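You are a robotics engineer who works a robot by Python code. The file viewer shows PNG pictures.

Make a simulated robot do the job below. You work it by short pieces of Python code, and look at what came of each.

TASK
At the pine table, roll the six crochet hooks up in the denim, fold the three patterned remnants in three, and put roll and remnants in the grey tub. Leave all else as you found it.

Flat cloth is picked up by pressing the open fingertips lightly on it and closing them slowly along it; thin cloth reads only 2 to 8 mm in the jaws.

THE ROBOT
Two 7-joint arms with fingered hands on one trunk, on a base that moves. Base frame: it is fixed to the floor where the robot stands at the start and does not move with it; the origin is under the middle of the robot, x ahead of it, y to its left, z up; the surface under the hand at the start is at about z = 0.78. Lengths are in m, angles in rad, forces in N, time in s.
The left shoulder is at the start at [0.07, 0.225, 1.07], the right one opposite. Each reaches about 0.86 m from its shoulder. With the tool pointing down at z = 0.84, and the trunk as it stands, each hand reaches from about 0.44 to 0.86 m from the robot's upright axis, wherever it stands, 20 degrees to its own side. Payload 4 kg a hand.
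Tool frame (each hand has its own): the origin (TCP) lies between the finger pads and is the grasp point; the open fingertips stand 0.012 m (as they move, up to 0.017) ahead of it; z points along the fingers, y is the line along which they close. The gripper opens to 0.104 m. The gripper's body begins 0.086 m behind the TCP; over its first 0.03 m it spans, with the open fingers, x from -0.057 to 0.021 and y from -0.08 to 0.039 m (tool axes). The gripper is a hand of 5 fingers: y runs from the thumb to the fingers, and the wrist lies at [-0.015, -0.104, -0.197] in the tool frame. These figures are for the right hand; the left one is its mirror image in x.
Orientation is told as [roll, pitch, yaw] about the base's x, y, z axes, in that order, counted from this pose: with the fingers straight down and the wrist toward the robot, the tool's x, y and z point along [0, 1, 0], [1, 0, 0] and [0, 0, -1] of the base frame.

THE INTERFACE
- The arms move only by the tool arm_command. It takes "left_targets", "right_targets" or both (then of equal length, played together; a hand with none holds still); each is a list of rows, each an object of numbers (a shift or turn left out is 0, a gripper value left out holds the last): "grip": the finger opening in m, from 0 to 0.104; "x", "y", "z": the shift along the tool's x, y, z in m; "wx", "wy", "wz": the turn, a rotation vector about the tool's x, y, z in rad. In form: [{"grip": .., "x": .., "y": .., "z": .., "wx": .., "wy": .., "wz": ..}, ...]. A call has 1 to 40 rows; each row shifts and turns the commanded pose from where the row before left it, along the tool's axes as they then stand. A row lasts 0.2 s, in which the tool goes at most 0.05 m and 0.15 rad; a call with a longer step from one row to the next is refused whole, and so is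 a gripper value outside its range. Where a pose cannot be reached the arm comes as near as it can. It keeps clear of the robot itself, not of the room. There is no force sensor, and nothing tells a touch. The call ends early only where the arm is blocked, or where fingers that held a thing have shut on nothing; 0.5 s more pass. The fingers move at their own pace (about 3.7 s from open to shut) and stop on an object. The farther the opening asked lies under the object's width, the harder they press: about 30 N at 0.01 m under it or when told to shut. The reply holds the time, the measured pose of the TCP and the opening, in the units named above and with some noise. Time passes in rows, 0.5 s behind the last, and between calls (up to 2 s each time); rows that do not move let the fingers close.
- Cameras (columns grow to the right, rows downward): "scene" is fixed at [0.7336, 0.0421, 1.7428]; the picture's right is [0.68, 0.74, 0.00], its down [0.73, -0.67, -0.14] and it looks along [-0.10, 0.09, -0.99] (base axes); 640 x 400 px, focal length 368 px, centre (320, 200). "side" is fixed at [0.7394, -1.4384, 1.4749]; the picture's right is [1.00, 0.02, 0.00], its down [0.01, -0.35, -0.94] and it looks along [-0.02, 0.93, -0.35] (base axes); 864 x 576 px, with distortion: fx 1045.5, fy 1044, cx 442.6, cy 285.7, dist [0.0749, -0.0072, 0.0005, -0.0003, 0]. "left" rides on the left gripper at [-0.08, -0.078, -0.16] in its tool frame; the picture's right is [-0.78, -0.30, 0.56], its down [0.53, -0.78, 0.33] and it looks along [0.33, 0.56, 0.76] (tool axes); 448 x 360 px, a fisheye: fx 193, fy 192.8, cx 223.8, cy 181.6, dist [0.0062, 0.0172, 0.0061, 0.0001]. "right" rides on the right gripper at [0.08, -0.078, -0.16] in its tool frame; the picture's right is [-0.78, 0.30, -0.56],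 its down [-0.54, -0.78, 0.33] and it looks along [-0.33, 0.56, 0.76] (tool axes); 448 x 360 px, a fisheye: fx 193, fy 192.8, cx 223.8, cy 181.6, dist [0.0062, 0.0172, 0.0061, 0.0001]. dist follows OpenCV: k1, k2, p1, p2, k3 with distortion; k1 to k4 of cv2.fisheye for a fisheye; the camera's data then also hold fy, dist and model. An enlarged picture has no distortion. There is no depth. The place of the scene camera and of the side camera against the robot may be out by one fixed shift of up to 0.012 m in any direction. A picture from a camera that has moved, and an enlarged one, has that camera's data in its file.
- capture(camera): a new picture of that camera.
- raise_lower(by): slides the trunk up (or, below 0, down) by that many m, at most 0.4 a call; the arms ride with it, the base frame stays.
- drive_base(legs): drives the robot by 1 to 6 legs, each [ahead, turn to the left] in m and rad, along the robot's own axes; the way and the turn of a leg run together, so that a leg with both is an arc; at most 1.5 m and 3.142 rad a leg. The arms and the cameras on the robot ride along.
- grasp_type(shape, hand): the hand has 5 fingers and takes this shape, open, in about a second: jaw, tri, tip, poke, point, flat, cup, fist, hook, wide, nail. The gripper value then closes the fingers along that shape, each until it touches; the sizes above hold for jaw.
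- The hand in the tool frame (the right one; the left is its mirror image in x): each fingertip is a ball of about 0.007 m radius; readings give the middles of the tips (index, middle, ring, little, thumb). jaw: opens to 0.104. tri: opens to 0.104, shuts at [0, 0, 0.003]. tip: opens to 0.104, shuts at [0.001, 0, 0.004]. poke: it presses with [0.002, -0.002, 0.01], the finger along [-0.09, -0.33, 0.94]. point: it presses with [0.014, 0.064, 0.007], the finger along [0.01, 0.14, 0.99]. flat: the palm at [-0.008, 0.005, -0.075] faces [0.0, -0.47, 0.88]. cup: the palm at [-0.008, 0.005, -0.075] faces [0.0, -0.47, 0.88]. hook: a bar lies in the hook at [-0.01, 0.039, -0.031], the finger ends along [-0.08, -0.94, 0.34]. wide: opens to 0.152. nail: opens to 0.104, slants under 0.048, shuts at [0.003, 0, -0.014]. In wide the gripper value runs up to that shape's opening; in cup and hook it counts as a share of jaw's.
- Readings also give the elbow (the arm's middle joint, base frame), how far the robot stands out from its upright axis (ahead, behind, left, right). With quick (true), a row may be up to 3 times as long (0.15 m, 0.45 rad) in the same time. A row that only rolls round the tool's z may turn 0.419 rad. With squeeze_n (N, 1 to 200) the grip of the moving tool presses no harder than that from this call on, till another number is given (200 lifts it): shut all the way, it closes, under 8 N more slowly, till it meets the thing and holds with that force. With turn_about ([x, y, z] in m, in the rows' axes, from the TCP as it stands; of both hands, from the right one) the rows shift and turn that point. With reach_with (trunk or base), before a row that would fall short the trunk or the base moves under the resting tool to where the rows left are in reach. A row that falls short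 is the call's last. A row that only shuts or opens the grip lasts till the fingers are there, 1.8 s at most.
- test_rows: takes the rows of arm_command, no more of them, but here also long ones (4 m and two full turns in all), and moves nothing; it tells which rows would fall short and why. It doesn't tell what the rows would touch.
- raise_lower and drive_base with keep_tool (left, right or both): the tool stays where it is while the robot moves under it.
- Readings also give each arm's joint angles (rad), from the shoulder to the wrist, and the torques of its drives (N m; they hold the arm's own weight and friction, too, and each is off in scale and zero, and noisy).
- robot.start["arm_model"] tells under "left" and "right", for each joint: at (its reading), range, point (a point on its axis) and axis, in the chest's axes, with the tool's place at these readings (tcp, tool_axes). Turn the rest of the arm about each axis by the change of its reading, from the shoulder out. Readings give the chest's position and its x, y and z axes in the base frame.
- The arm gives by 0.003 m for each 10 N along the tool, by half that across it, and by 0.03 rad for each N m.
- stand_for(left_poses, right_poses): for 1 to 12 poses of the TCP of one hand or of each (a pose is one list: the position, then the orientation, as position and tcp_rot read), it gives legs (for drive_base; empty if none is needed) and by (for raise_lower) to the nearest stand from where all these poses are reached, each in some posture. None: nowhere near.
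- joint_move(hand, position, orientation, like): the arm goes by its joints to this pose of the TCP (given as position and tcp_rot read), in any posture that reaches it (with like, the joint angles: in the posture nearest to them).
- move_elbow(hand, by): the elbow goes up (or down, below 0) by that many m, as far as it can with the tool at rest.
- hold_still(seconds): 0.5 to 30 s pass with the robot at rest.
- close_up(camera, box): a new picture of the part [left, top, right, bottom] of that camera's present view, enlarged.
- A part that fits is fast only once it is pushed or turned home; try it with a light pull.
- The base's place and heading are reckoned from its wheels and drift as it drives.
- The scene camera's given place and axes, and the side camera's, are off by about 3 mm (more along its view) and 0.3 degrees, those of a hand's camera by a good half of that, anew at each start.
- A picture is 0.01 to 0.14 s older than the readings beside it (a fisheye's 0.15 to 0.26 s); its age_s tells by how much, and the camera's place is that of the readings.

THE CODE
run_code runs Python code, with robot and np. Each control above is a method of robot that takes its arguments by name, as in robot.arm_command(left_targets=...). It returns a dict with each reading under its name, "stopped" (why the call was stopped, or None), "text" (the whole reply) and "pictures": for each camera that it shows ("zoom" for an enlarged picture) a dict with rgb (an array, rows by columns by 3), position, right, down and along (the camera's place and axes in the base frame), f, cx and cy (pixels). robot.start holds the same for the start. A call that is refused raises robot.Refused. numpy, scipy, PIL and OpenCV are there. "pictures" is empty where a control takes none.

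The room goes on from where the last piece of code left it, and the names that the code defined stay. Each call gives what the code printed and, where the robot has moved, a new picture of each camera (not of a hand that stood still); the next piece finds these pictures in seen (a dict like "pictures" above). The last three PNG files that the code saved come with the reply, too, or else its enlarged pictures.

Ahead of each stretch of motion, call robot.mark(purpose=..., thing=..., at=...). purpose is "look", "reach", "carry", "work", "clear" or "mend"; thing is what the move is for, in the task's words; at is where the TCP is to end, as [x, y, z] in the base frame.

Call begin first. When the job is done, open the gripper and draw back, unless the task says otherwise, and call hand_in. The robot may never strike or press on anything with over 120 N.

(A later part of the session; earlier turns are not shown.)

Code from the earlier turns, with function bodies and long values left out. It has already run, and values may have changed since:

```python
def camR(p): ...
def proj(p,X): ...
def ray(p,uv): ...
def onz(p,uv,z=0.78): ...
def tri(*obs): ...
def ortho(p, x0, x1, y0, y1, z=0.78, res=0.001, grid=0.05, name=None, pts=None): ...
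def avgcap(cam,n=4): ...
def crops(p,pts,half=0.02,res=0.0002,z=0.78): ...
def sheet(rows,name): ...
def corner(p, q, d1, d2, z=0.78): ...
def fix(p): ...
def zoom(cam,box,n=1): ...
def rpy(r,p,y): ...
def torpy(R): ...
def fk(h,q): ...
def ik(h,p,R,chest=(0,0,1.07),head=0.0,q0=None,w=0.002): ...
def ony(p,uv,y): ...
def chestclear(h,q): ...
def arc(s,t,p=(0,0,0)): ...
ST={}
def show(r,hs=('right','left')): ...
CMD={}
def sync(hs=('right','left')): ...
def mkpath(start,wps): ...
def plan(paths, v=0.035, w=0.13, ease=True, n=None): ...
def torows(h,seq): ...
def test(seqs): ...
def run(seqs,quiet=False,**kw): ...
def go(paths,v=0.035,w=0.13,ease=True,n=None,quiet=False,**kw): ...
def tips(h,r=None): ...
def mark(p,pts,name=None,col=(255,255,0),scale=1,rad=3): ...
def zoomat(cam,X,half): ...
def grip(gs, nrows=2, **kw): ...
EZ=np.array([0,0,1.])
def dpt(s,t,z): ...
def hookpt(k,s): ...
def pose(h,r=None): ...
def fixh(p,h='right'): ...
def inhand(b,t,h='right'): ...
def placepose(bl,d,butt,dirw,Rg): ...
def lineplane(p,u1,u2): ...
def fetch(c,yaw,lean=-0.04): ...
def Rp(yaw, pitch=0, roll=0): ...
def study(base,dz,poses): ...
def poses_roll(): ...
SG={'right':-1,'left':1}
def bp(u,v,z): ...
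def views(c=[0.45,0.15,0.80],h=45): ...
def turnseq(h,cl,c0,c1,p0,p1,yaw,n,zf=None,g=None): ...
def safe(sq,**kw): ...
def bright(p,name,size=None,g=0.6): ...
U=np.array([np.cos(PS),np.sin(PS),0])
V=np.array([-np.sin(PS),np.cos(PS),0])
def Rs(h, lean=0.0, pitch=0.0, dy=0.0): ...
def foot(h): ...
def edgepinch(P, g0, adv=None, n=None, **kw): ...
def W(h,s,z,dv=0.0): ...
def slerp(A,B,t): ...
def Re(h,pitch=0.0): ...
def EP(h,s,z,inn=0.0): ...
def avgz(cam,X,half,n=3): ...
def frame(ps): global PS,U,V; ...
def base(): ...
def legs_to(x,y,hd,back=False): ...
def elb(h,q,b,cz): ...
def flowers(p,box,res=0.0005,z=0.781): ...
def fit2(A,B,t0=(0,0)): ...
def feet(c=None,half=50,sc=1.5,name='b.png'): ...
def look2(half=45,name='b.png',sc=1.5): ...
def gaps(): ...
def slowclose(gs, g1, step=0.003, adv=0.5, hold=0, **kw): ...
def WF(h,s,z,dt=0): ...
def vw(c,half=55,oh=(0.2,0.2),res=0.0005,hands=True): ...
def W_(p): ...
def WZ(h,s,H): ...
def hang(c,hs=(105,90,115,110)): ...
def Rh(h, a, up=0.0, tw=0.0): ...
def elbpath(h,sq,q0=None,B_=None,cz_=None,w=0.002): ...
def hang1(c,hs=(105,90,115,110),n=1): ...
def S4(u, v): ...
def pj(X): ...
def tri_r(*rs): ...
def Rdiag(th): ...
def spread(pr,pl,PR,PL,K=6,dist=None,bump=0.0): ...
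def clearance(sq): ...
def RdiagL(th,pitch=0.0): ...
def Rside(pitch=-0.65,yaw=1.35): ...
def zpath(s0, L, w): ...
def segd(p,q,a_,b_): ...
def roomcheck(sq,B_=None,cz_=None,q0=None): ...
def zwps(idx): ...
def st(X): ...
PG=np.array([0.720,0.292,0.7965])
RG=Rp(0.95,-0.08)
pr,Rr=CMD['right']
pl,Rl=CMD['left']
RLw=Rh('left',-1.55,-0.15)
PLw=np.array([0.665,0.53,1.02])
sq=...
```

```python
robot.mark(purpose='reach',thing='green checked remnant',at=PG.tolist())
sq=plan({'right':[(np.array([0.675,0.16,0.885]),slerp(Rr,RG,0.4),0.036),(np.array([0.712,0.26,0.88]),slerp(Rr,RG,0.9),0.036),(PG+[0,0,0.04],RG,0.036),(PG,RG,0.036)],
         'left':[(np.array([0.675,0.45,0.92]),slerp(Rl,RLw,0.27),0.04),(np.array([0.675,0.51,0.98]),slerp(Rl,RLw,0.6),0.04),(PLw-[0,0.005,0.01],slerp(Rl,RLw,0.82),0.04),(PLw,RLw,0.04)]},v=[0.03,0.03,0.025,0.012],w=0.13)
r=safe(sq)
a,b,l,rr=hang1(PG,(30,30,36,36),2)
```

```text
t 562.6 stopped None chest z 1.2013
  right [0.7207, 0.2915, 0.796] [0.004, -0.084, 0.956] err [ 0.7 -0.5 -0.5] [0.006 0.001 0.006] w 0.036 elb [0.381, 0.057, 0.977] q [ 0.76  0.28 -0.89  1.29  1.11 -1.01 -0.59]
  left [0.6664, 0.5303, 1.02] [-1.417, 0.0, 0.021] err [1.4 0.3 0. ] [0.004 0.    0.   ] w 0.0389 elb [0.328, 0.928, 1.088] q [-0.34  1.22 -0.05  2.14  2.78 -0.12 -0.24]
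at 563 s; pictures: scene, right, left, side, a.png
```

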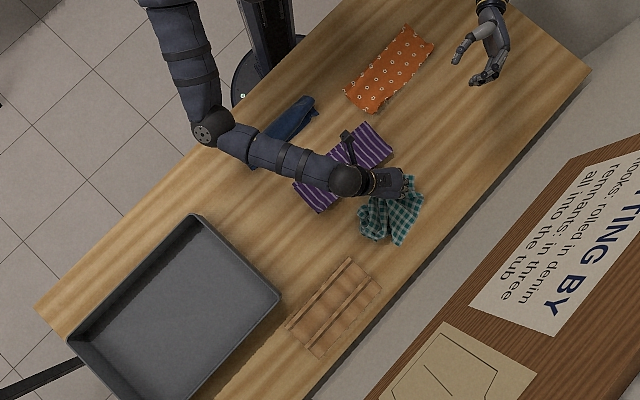

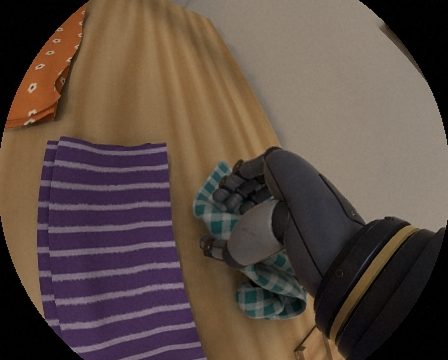

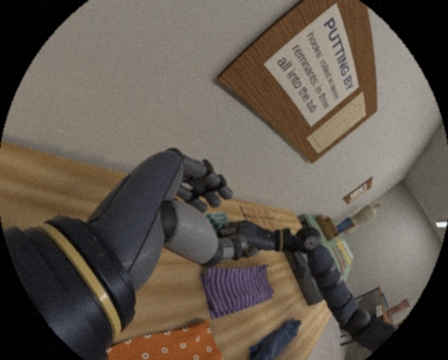

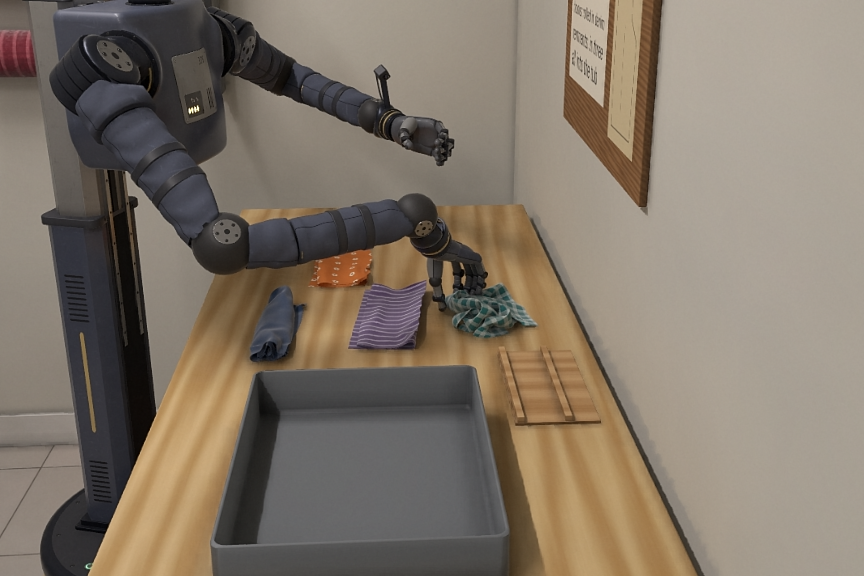

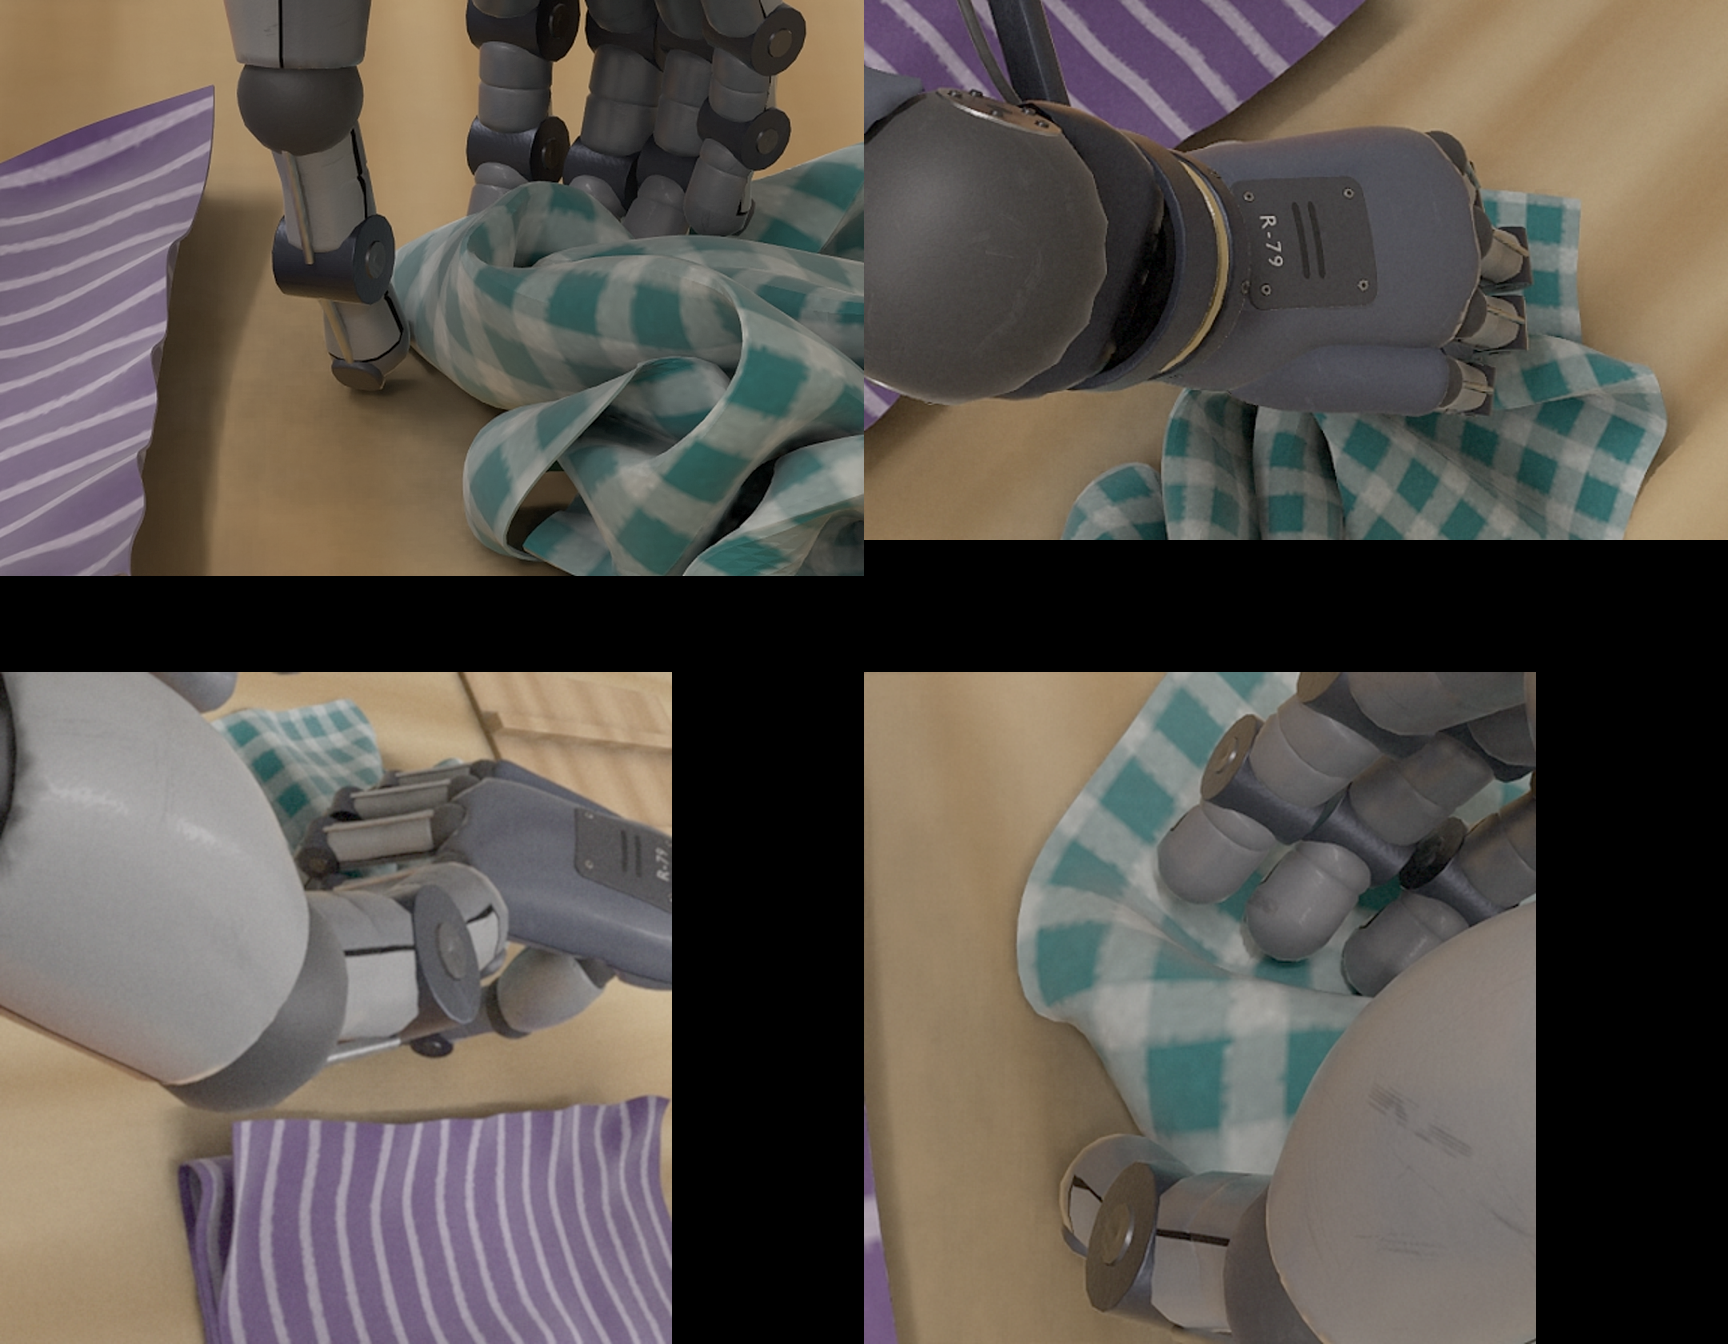

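```python
robot.mark(purpose='work',thing='green checked remnant (pinch and hang it out)',at=[0.69,0.34,1.255])
r=grip({'right':0.0},3,squeeze_n=25);gaps()
RG1=Rp(0.3,-0.75)
sq=plan({'right':[(PG+[0.004,0,0.04],RG,0.0),(np.array([0.735,0.295,1.0]),slerp(RG,RG1,0.35),0.0),(np.array([0.72,0.315,1.17]),slerp(RG,RG1,0.8),0.0),(np.array([0.69,0.34,1.255]),RG1,0.0)]},v=[0.012,0.028,0.028,0.02],w=0.1)
print(len(sq['right']));roomcheck(sq);r=safe(sq);gaps()
a,b,l,rr=hang1([0.69,0.35,1.06],(150,90,130,120),1)
```

```text
t 565.1 right w 0.0 err [ 0.8 -0.2  0.7] stopped None tips [[0.0056, 0.0032, 0.0046], [-0.0109, 0.0018, 0.005], [-0.0289, 0.0003, -0.0001], [-0.0421, 0.0026, -0.0117], [0.0005, -0.0091, 0.0028]]
right i-t 0.0134 m-t 0.0159 w 0.0
left i-t 0.0543 m-t 0.0554 w 0.0389
22
right rim dist forearm/hand/cam [0.22  0.316 0.316] min z elbow/wrist/cam [0.977 0.988 0.953] ikerr 0.0 q end [ 1.13  0.12 -0.64  2.1   0.36 -1.52  0.58] elb [0.47 0.08 1.08]
t 570.0 stopped None chest z 1.1994
  right [0.6896, 0.3389, 1.2544] [0.0, -0.752, 0.302] err [-0.4 -1.1 -0.6] [ 0.001 -0.002  0.002] w 0.0 elb [0.461, 0.058, 1.095] q [ 1.2   0.21 -0.7   2.1   0.42 -1.47  0.68]
right i-t 0.0118 m-t 0.0146 w 0.0
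left i-t 0.0543 m-t 0.0554 w 0.0389
at 571 s; pictures: scene, right, side, a.png
```

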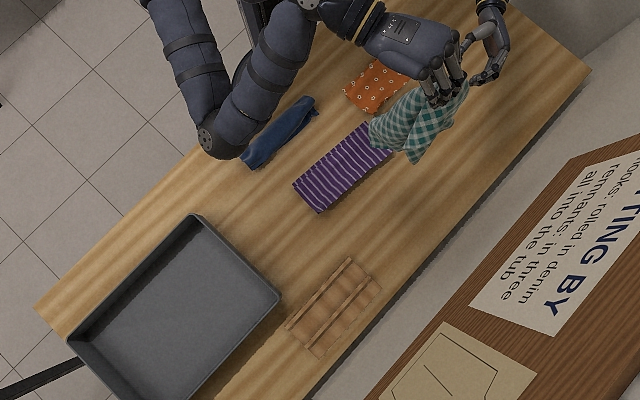

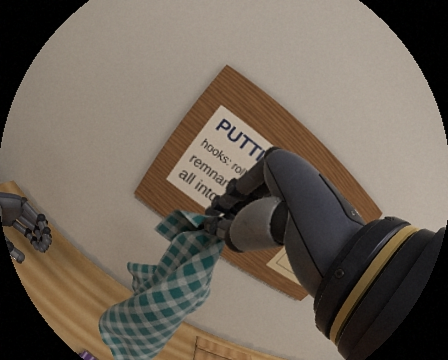

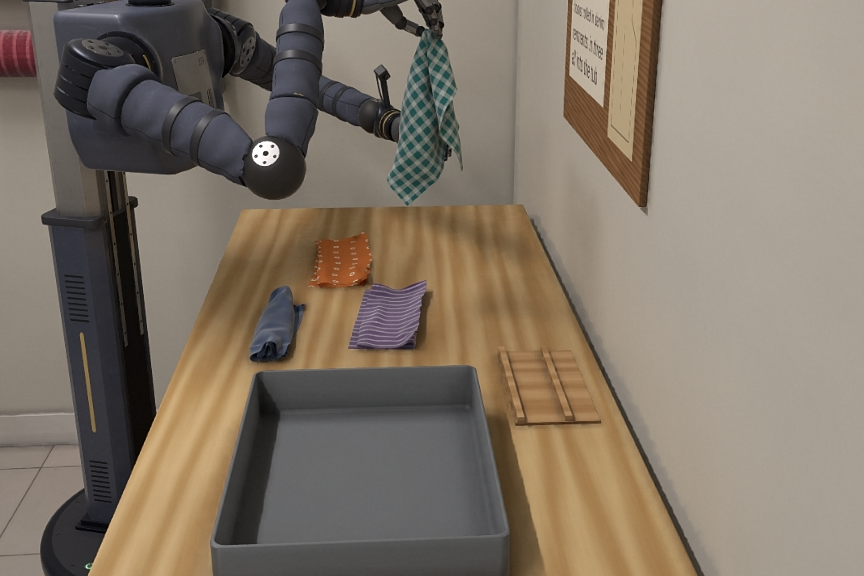

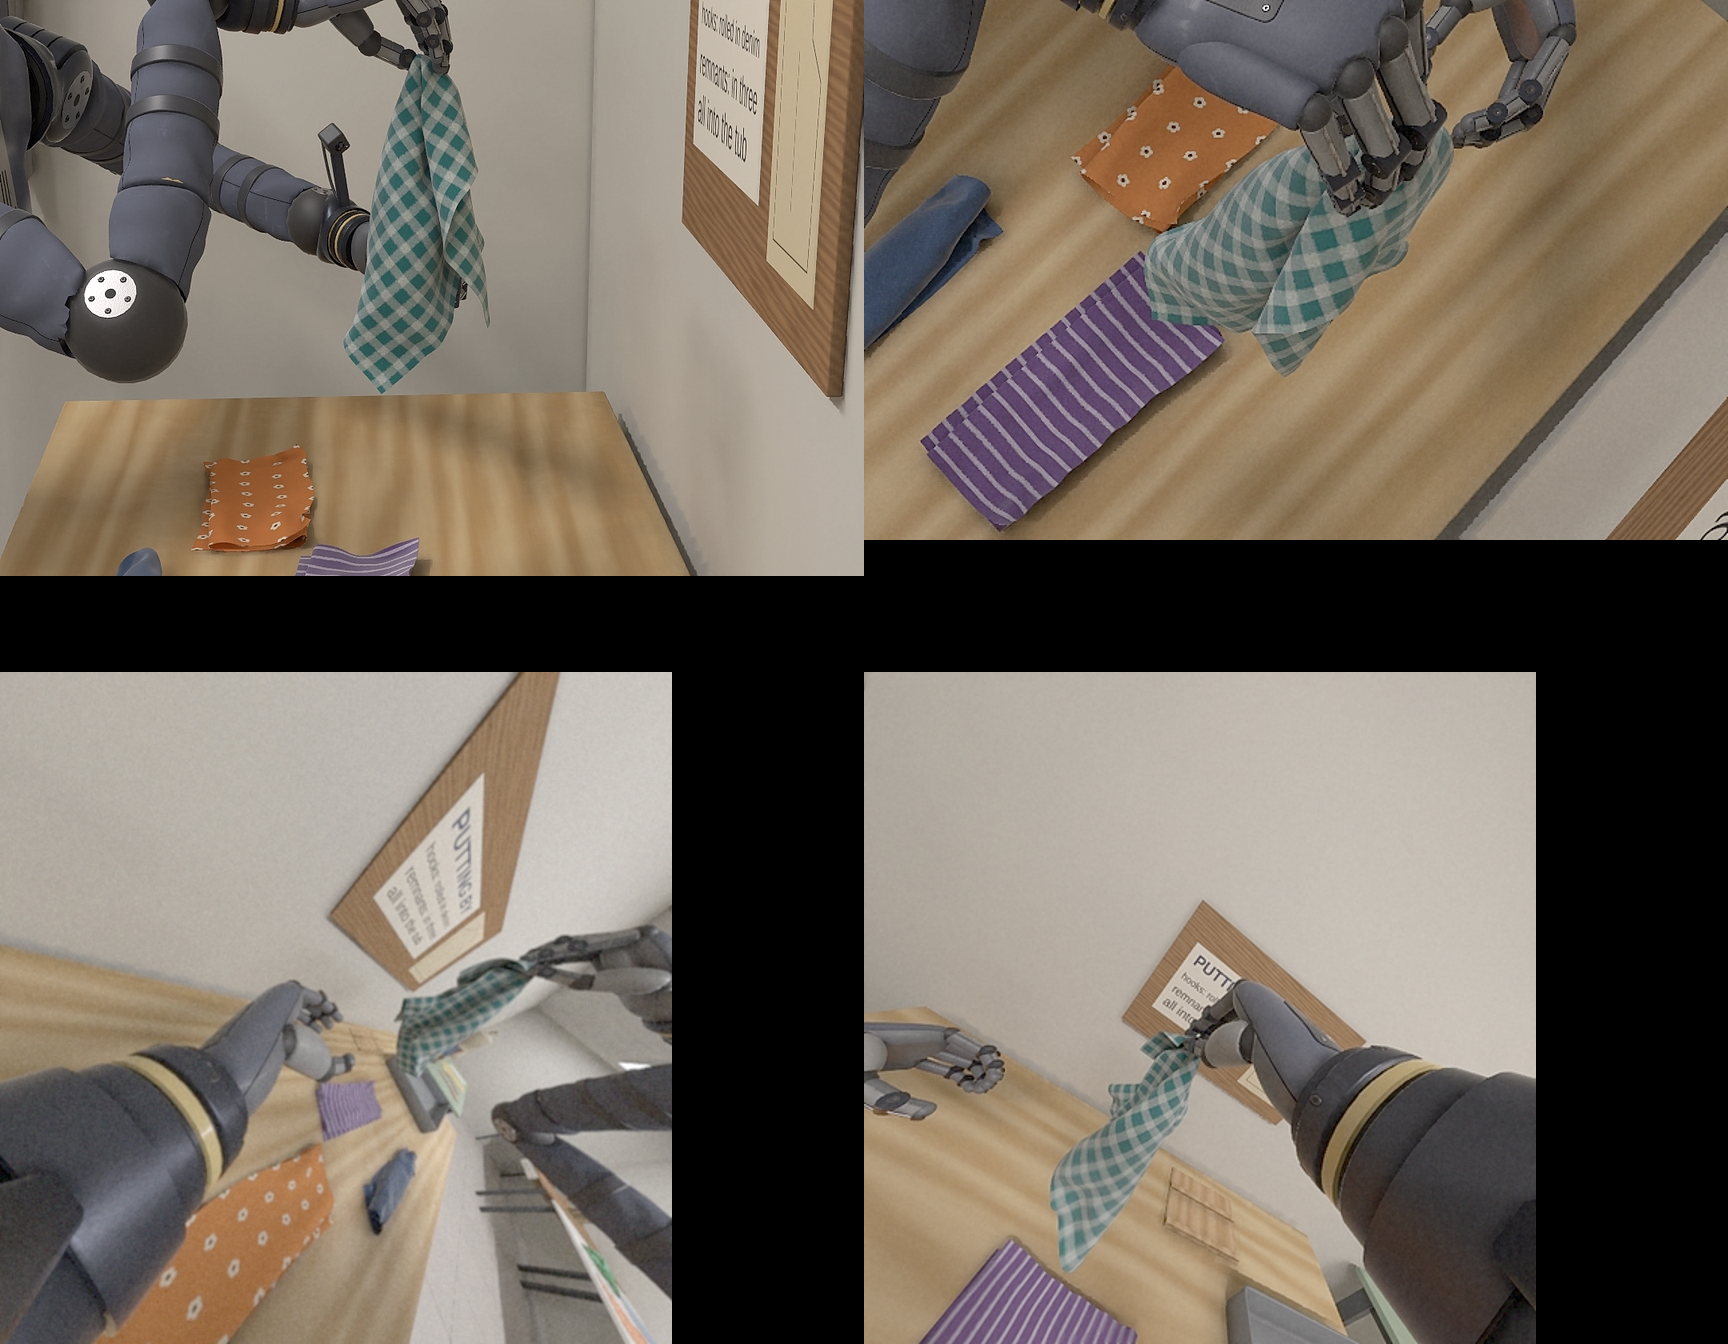

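```python
r=robot.hold_still(seconds=2);ST['r']=r
a,b,l,rr=hang1([0.69,0.35,1.09],(105,55,70,75),2)
```

```text
at 573 s; pictures: scene, side, a.png
```

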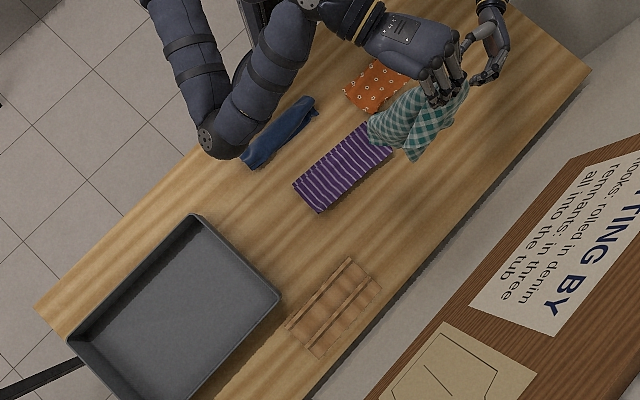

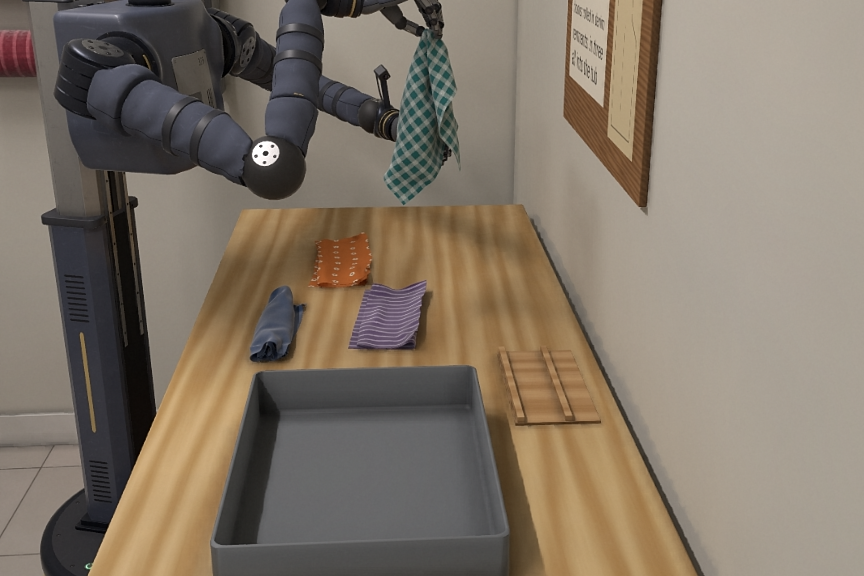

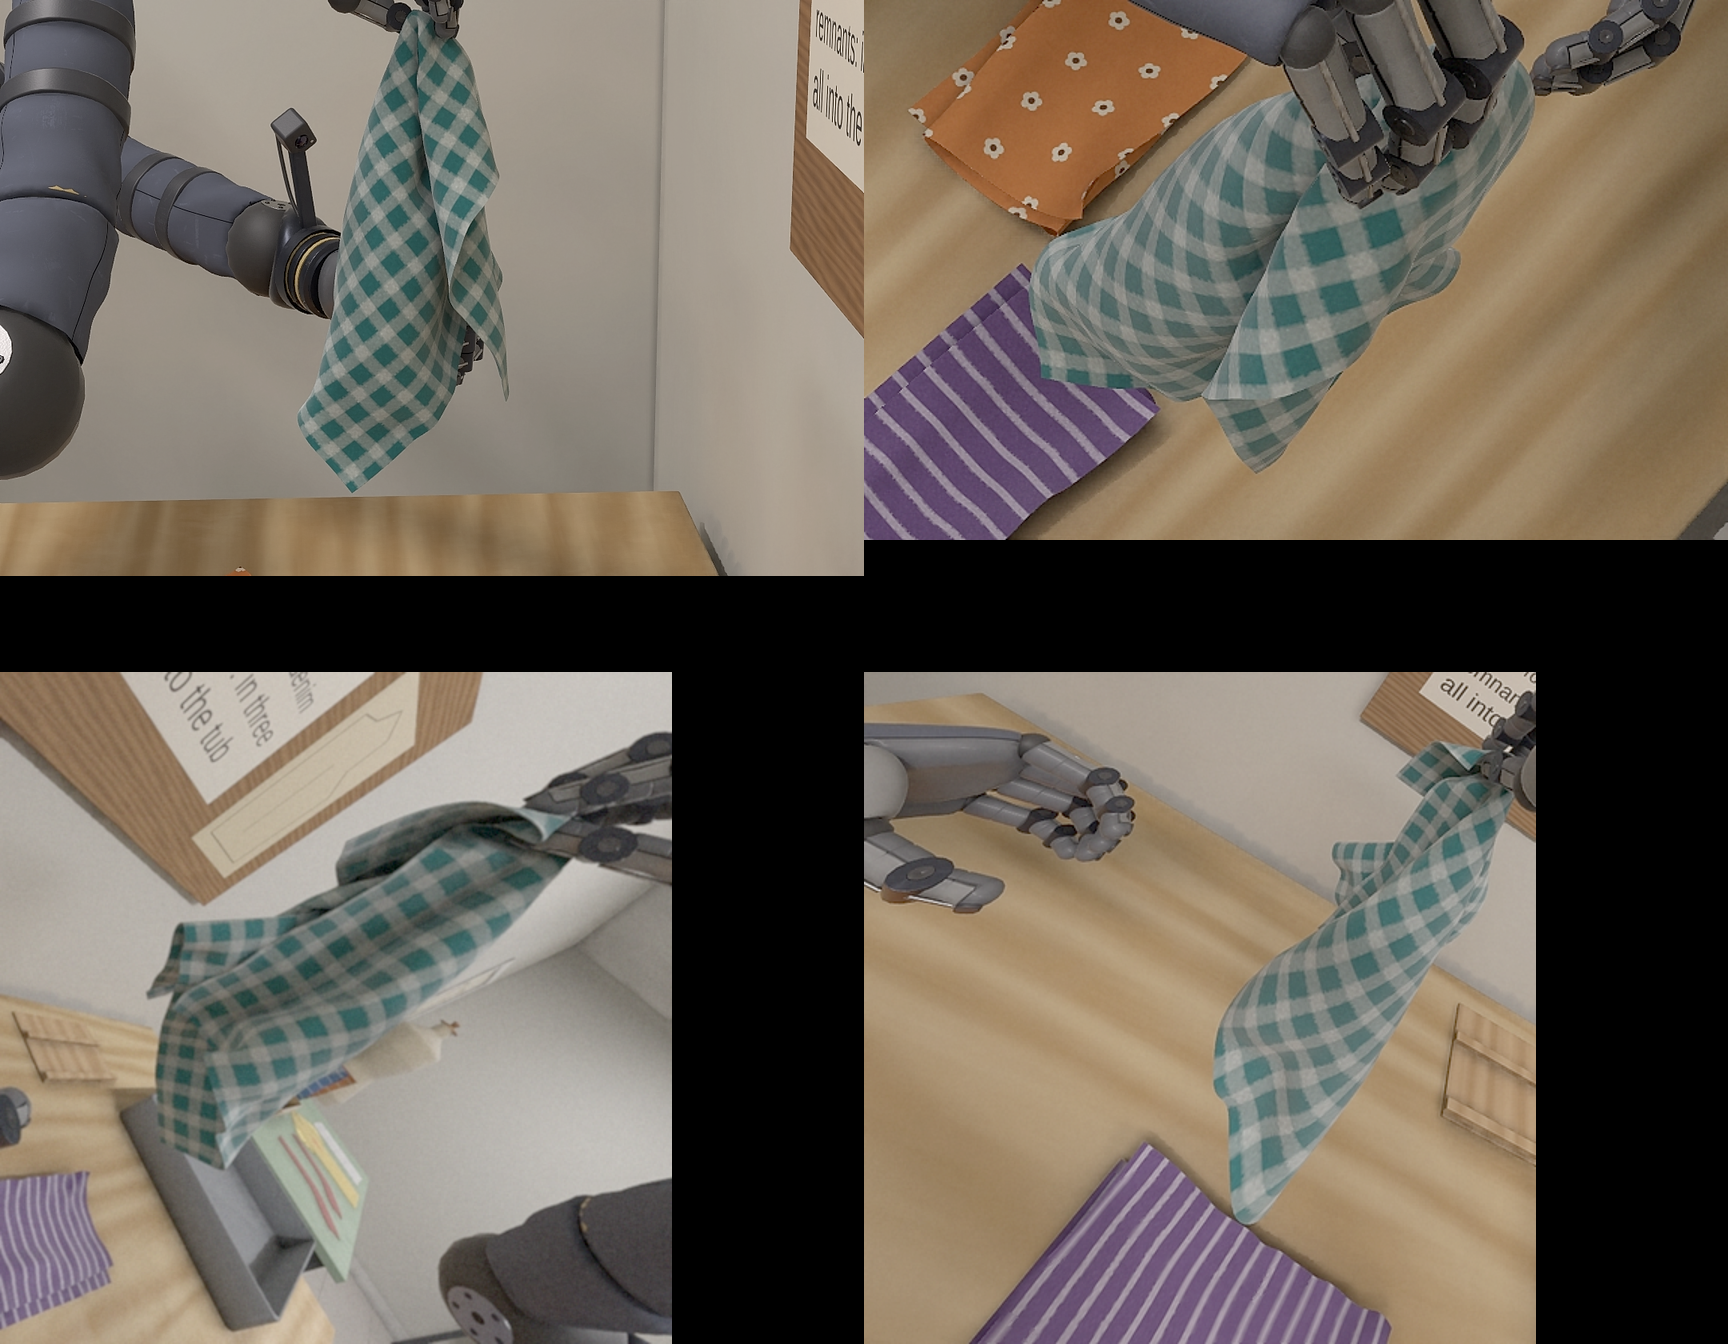

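```python
for nm,o in [('Cb',(S4(352,492),S4(1043,377),S4(162,1142))),('Cc',(S4(508,400),S4(1255,473),S4(148,997))),('G1',(S4(1398,775),S4(338,880))),('f1',(S4(298,418),S4(222,1168),S4(1245,1222))),('f2',(S4(1334,845),S4(178,923))),('f3',(S4(1215,1085),S4(208,1052))),('f4',(S4(450,285),S4(1205,398))),('f5',(S4(1435,742),S4(440,803)))]:
    X=tri(*o);print(nm,X,np.linalg.norm(X[0]-CMD['right'][0]).round(3),pj(X[0]))
def big(c,hs,n=3):
    global a,b,l,rr
    a,b,l,rr=hang1(c,hs,n)
big([0.66,0.34,1.01],(60,36,36,36))
```

```text
Cb (array([0.639 , 0.2812, 0.9737]), [0.0005, 0.0003, 0.0002]) 0.292 [(351, 492), (1043, 377), (161, 1141), (1301, 1160)]
Cc (array([0.7349, 0.3013, 1.0275]), [0.0009, 0.0023, 0.0014]) 0.235 [(506, 400), (1259, 475), (148, 998), (1391, 943)]
G1 (array([0.7084, 0.383 , 1.1745]), [0.0103, 0.0103]) 0.093 [(466, 139), (1492, 151), (346, 860), (1392, 788)]
f1 (array([0.6045, 0.3047, 1.013 ]), [0.0016, 0.0021, 0.0026]) 0.259 [(297, 420), (1039, 255), (224, 1170), (1248, 1211)]
f2 (array([0.7262, 0.3958, 1.0895]), [0.0018, 0.0018]) 0.178 [(494, 269), (1464, 255), (177, 925), (1335, 842)]
f3 (array([0.6397, 0.36  , 1.0493]), [0.0236, 0.0236]) 0.213 [(357, 342), (1211, 196), (217, 1091), (1254, 1020)]
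f4 (array([0.7005, 0.2799, 1.1042]), [0.0, 0.0]) 0.163 [(450, 285), (1204, 397), (272, 987), (1446, 940)]
f5 (array([0.7105, 0.3781, 1.2211]), [0.0019, 0.0019]) 0.055 [(469, 65), (1544, 104), (442, 799), (1434, 744)]
at 573 s; pictures: a.png
```

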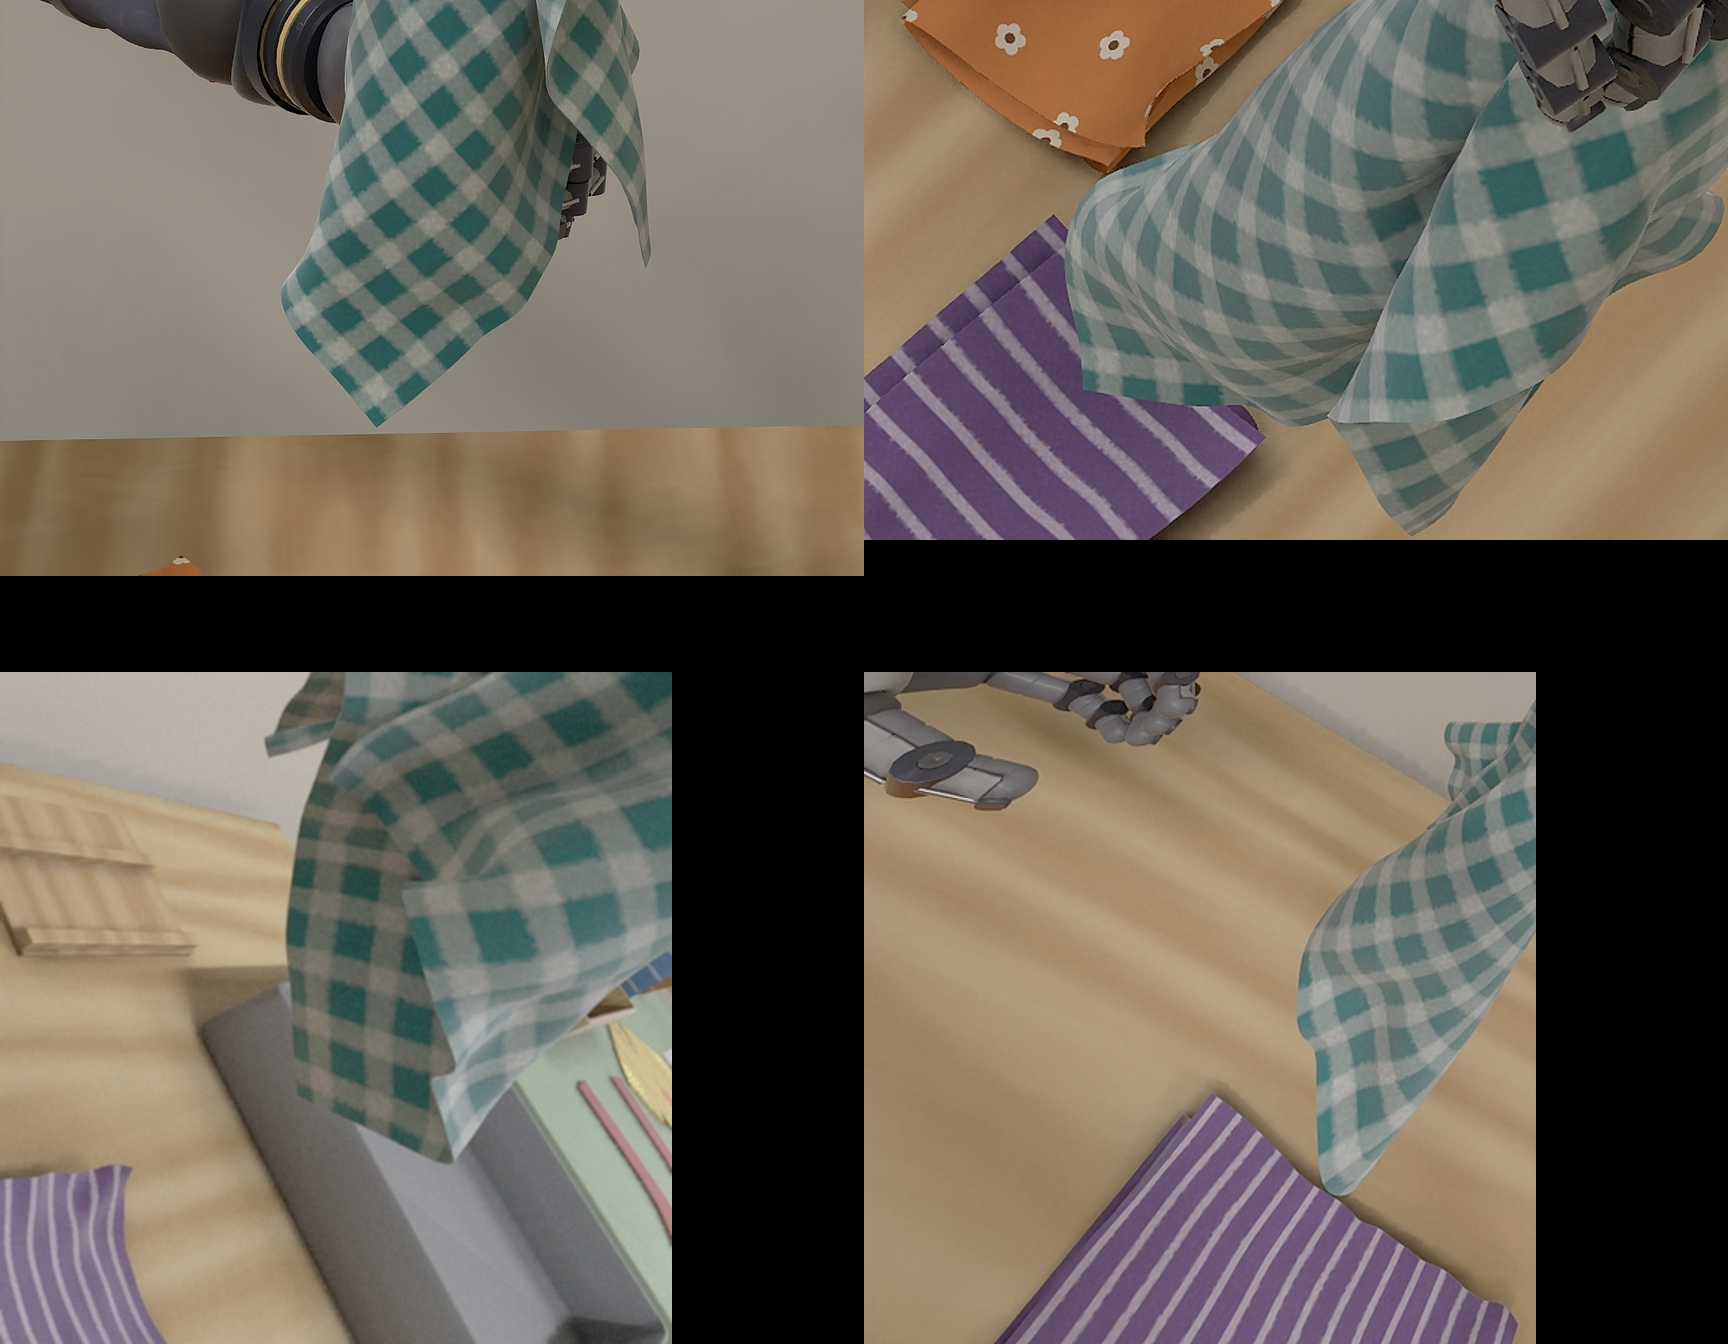

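```python
big([0.705,0.375,1.2],(45,25,26,36))
```

```text
at 573 s; pictures: a.png
```

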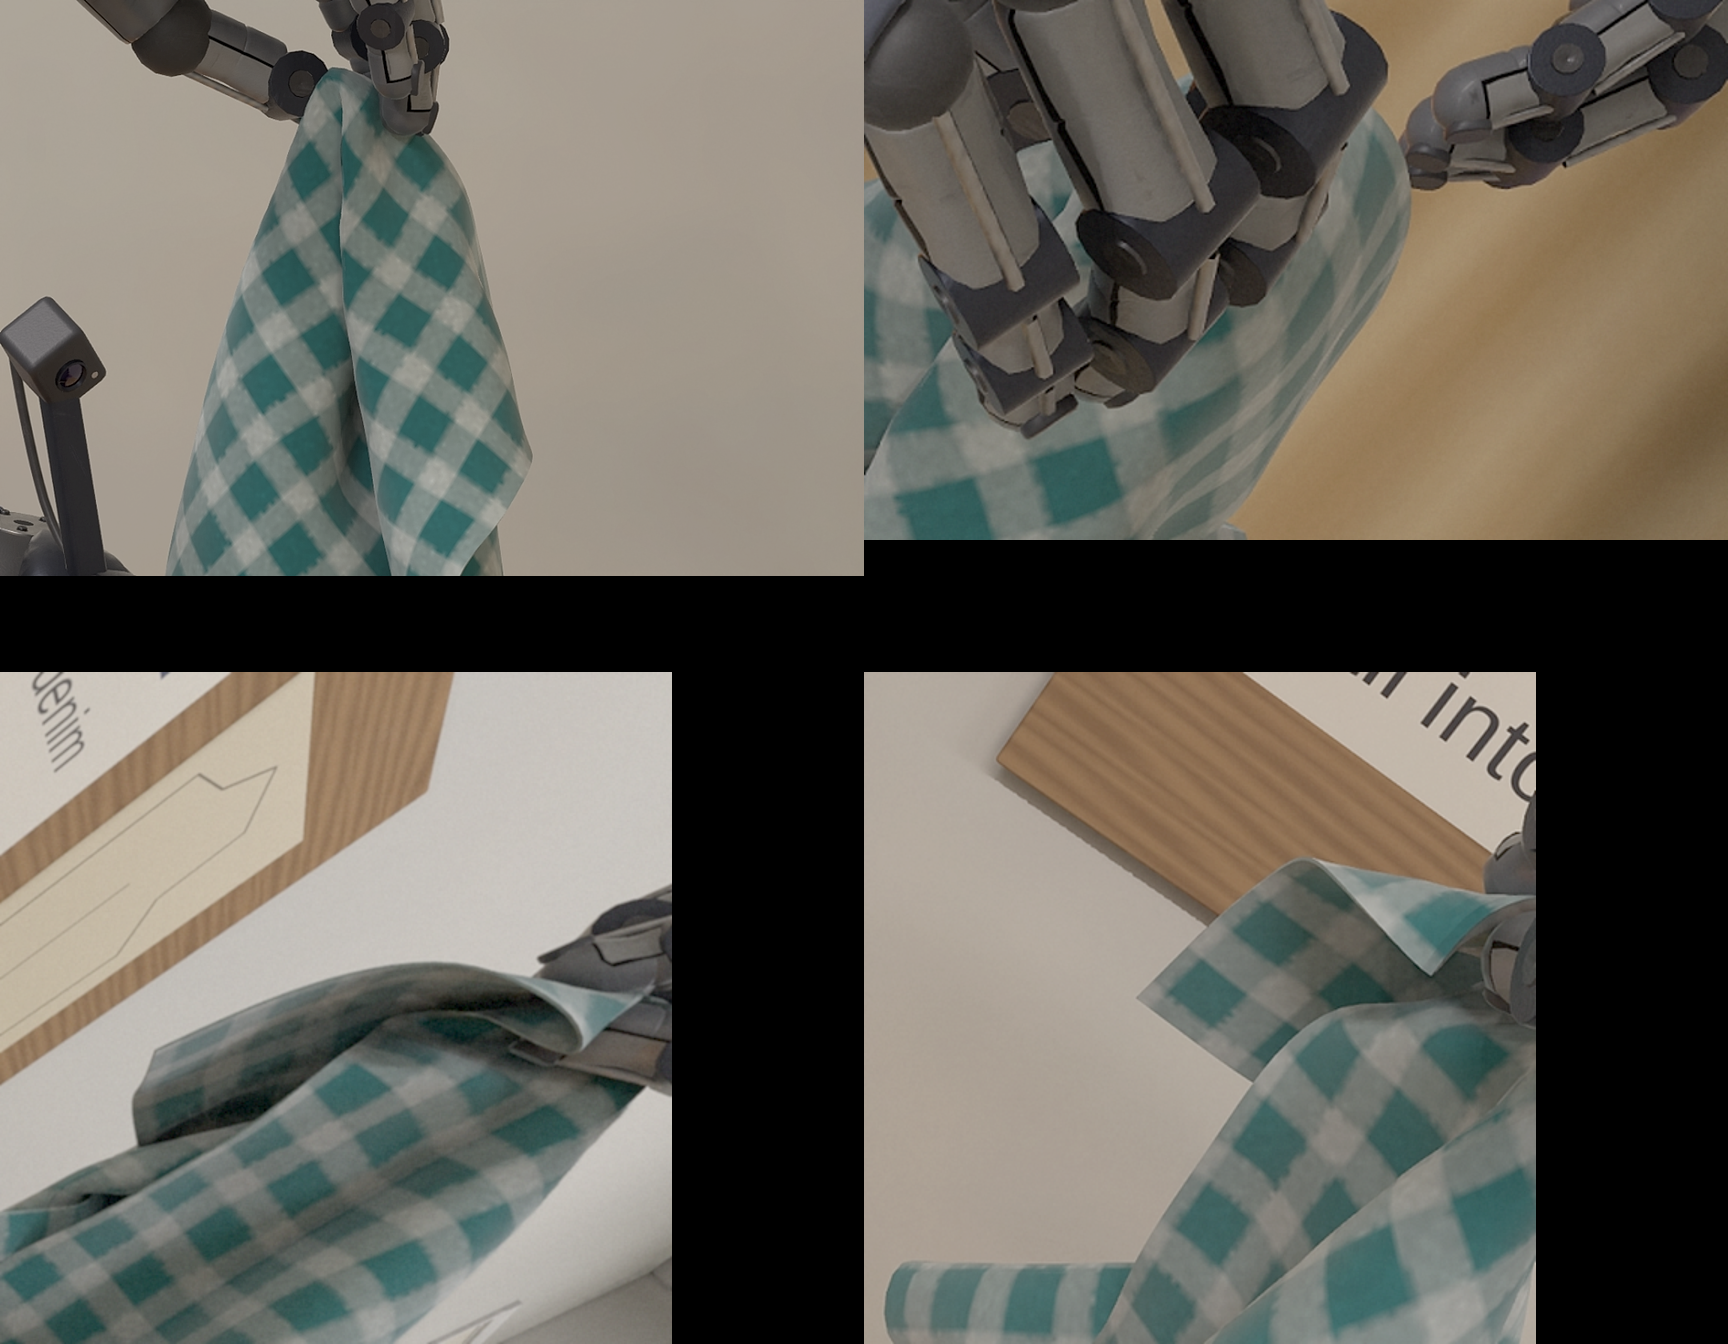

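```python
G1=tri(S4(1137,997),S4(153,1050));print('G1',G1,pj(G1[0]))
def epi(u_src,poly):
    # best match of a source pixel on a polyline in another picture
    best=None
    for (u0,v0),(u1,v1) in zip(poly[:-1],poly[1:]):
        for t in np.linspace(0,1,30):
            uv=(u0+(u1-u0)*t,v0+(v1-v0)*t);X,e=tri(S4(*u_src),S4(*uv))
            if best is None or e[0]+e[1]<best[0]: best=(e[0]+e[1],X,uv)
    return best
top=[(153,1050),(270,1002),(350,975),(440,962),(520,980),(580,1020)];low=[(153,1050),(133,1100),(138,1145)]
for u in [(1200,935),(1260,880),(1305,858)]: print(u,epi(u,top))
for u in [(1190,1037),(1253,1082)]: print(u,epi(u,low))
print('lobe',epi((1335,1010),[(200,1160),(330,1070),(385,1020),(440,1012)]),epi((1253,1082),[(200,1160),(330,1070),(385,1020),(440,1012)]))
```

```text
G1 (array([0.7156, 0.3881, 1.1796]), [0.0, 0.0]) [(482, 347), (1389, 310), (152, 1049), (1136, 997)]
(1200, 935) (0.0002, array([0.7115, 0.3852, 1.1999]), (np.float64(257.8965517241379), np.float64(1006.9655172413793)))
(1260, 880) (0.0, array([0.7049, 0.3819, 1.219 ]), (np.float64(374.82758620689657), np.float64(971.4137931034483)))
(1305, 858) (0.0008, array([0.7008, 0.3776, 1.2288]), (np.float64(440.0), np.float64(962.0)))
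(1190, 1037) (0.0, array([0.718 , 0.3758, 1.1779]), (np.float64(145.41379310344828), np.float64(1068.9655172413793)))
(1253, 1082) (0.0002, array([0.7212, 0.361 , 1.1762]), (np.float64(137.82758620689654), np.float64(1087.9310344827586)))
lobe (0.0002, array([0.7008, 0.3578, 1.2101]), (np.float64(345.17241379310343), np.float64(1056.2068965517242))) (0.0004, array([0.6974, 0.3615, 1.1924]), (np.float64(276.2068965517241), np.float64(1107.2413793103449)))
at 573 s; pictures: none, as the robot has not moved
```

```python
def cornerpose(h,C,e1,e2,din=0.012,up=0.011):
    # e1: edge on the index side, e2: edge along the fingers
    e1=np.array(e1,float);e2=np.array(e2,float);e1/=np.linalg.norm(e1);e2/=np.linalg.norm(e2)
    d=e1+e2;d/=np.linalg.norm(d);m=e1-e2;m/=np.linalg.norm(m);f1=(d+m)/2**.5;f2=(d-m)/2**.5
    x=-SG[h]*f1;R_=np.stack([x,np.cross(f2,x),f2],1);return np.array(C)+f1*up+f2*din,R_
Pt,Rt=cornerpose('left',G1[0],(-0.2,-0.15,0.95),(0.2,-0.97,-0.125),din=0.011,up=0.011);Pt=Pt+Rt[:,1]*0.003
print(Pt,Rt.round(2))
pl,Rl=CMD['left']
sq=plan({'left':[(np.array([0.69,0.49,1.14]),slerp(Rl,Rt,0.7),0.03),(Pt-Rt[:,2]*0.04,Rt,0.03),(Pt,Rt,0.03)]},v=[0.035,0.025,0.012])
roomcheck(sq);print(clearance({'left':sq['left'],'right':[(*CMD['right'],0)]*len(sq['left'])}).min())
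robot.mark(purpose='reach',thing='corner of the green checked remnant',at=Pt.tolist())
r=safe(sq);big(Pt,(45,25,30,36),2)
```

```text
[0.7184 0.3762 1.1896] [[ 0.2   0.96  0.2 ]
 [ 0.16  0.17 -0.97]
 [-0.97  0.23 -0.12]]
left rim dist forearm/hand/cam [0.733 0.659 0.733] min z elbow/wrist/cam [1.096 1.052 1.141] ikerr 0.0 q end [ 1.85  1.05 -1.98  2.25  2.81  0.7   0.14] elb [0.51 0.85 1.24]
0.08
t 576.7 stopped None chest z 1.1976
  left [0.72, 0.3756, 1.1894] [-1.447, -0.227, 0.173] err [ 1.6 -0.6 -0.2] [ 0.001  0.004 -0.   ] w 0.0313 elb [0.513, 0.851, 1.226] q [ 1.76  1.05 -1.87  2.24  2.87  0.69  0.05]
at 577 s; pictures: scene, left, side, a.png
```

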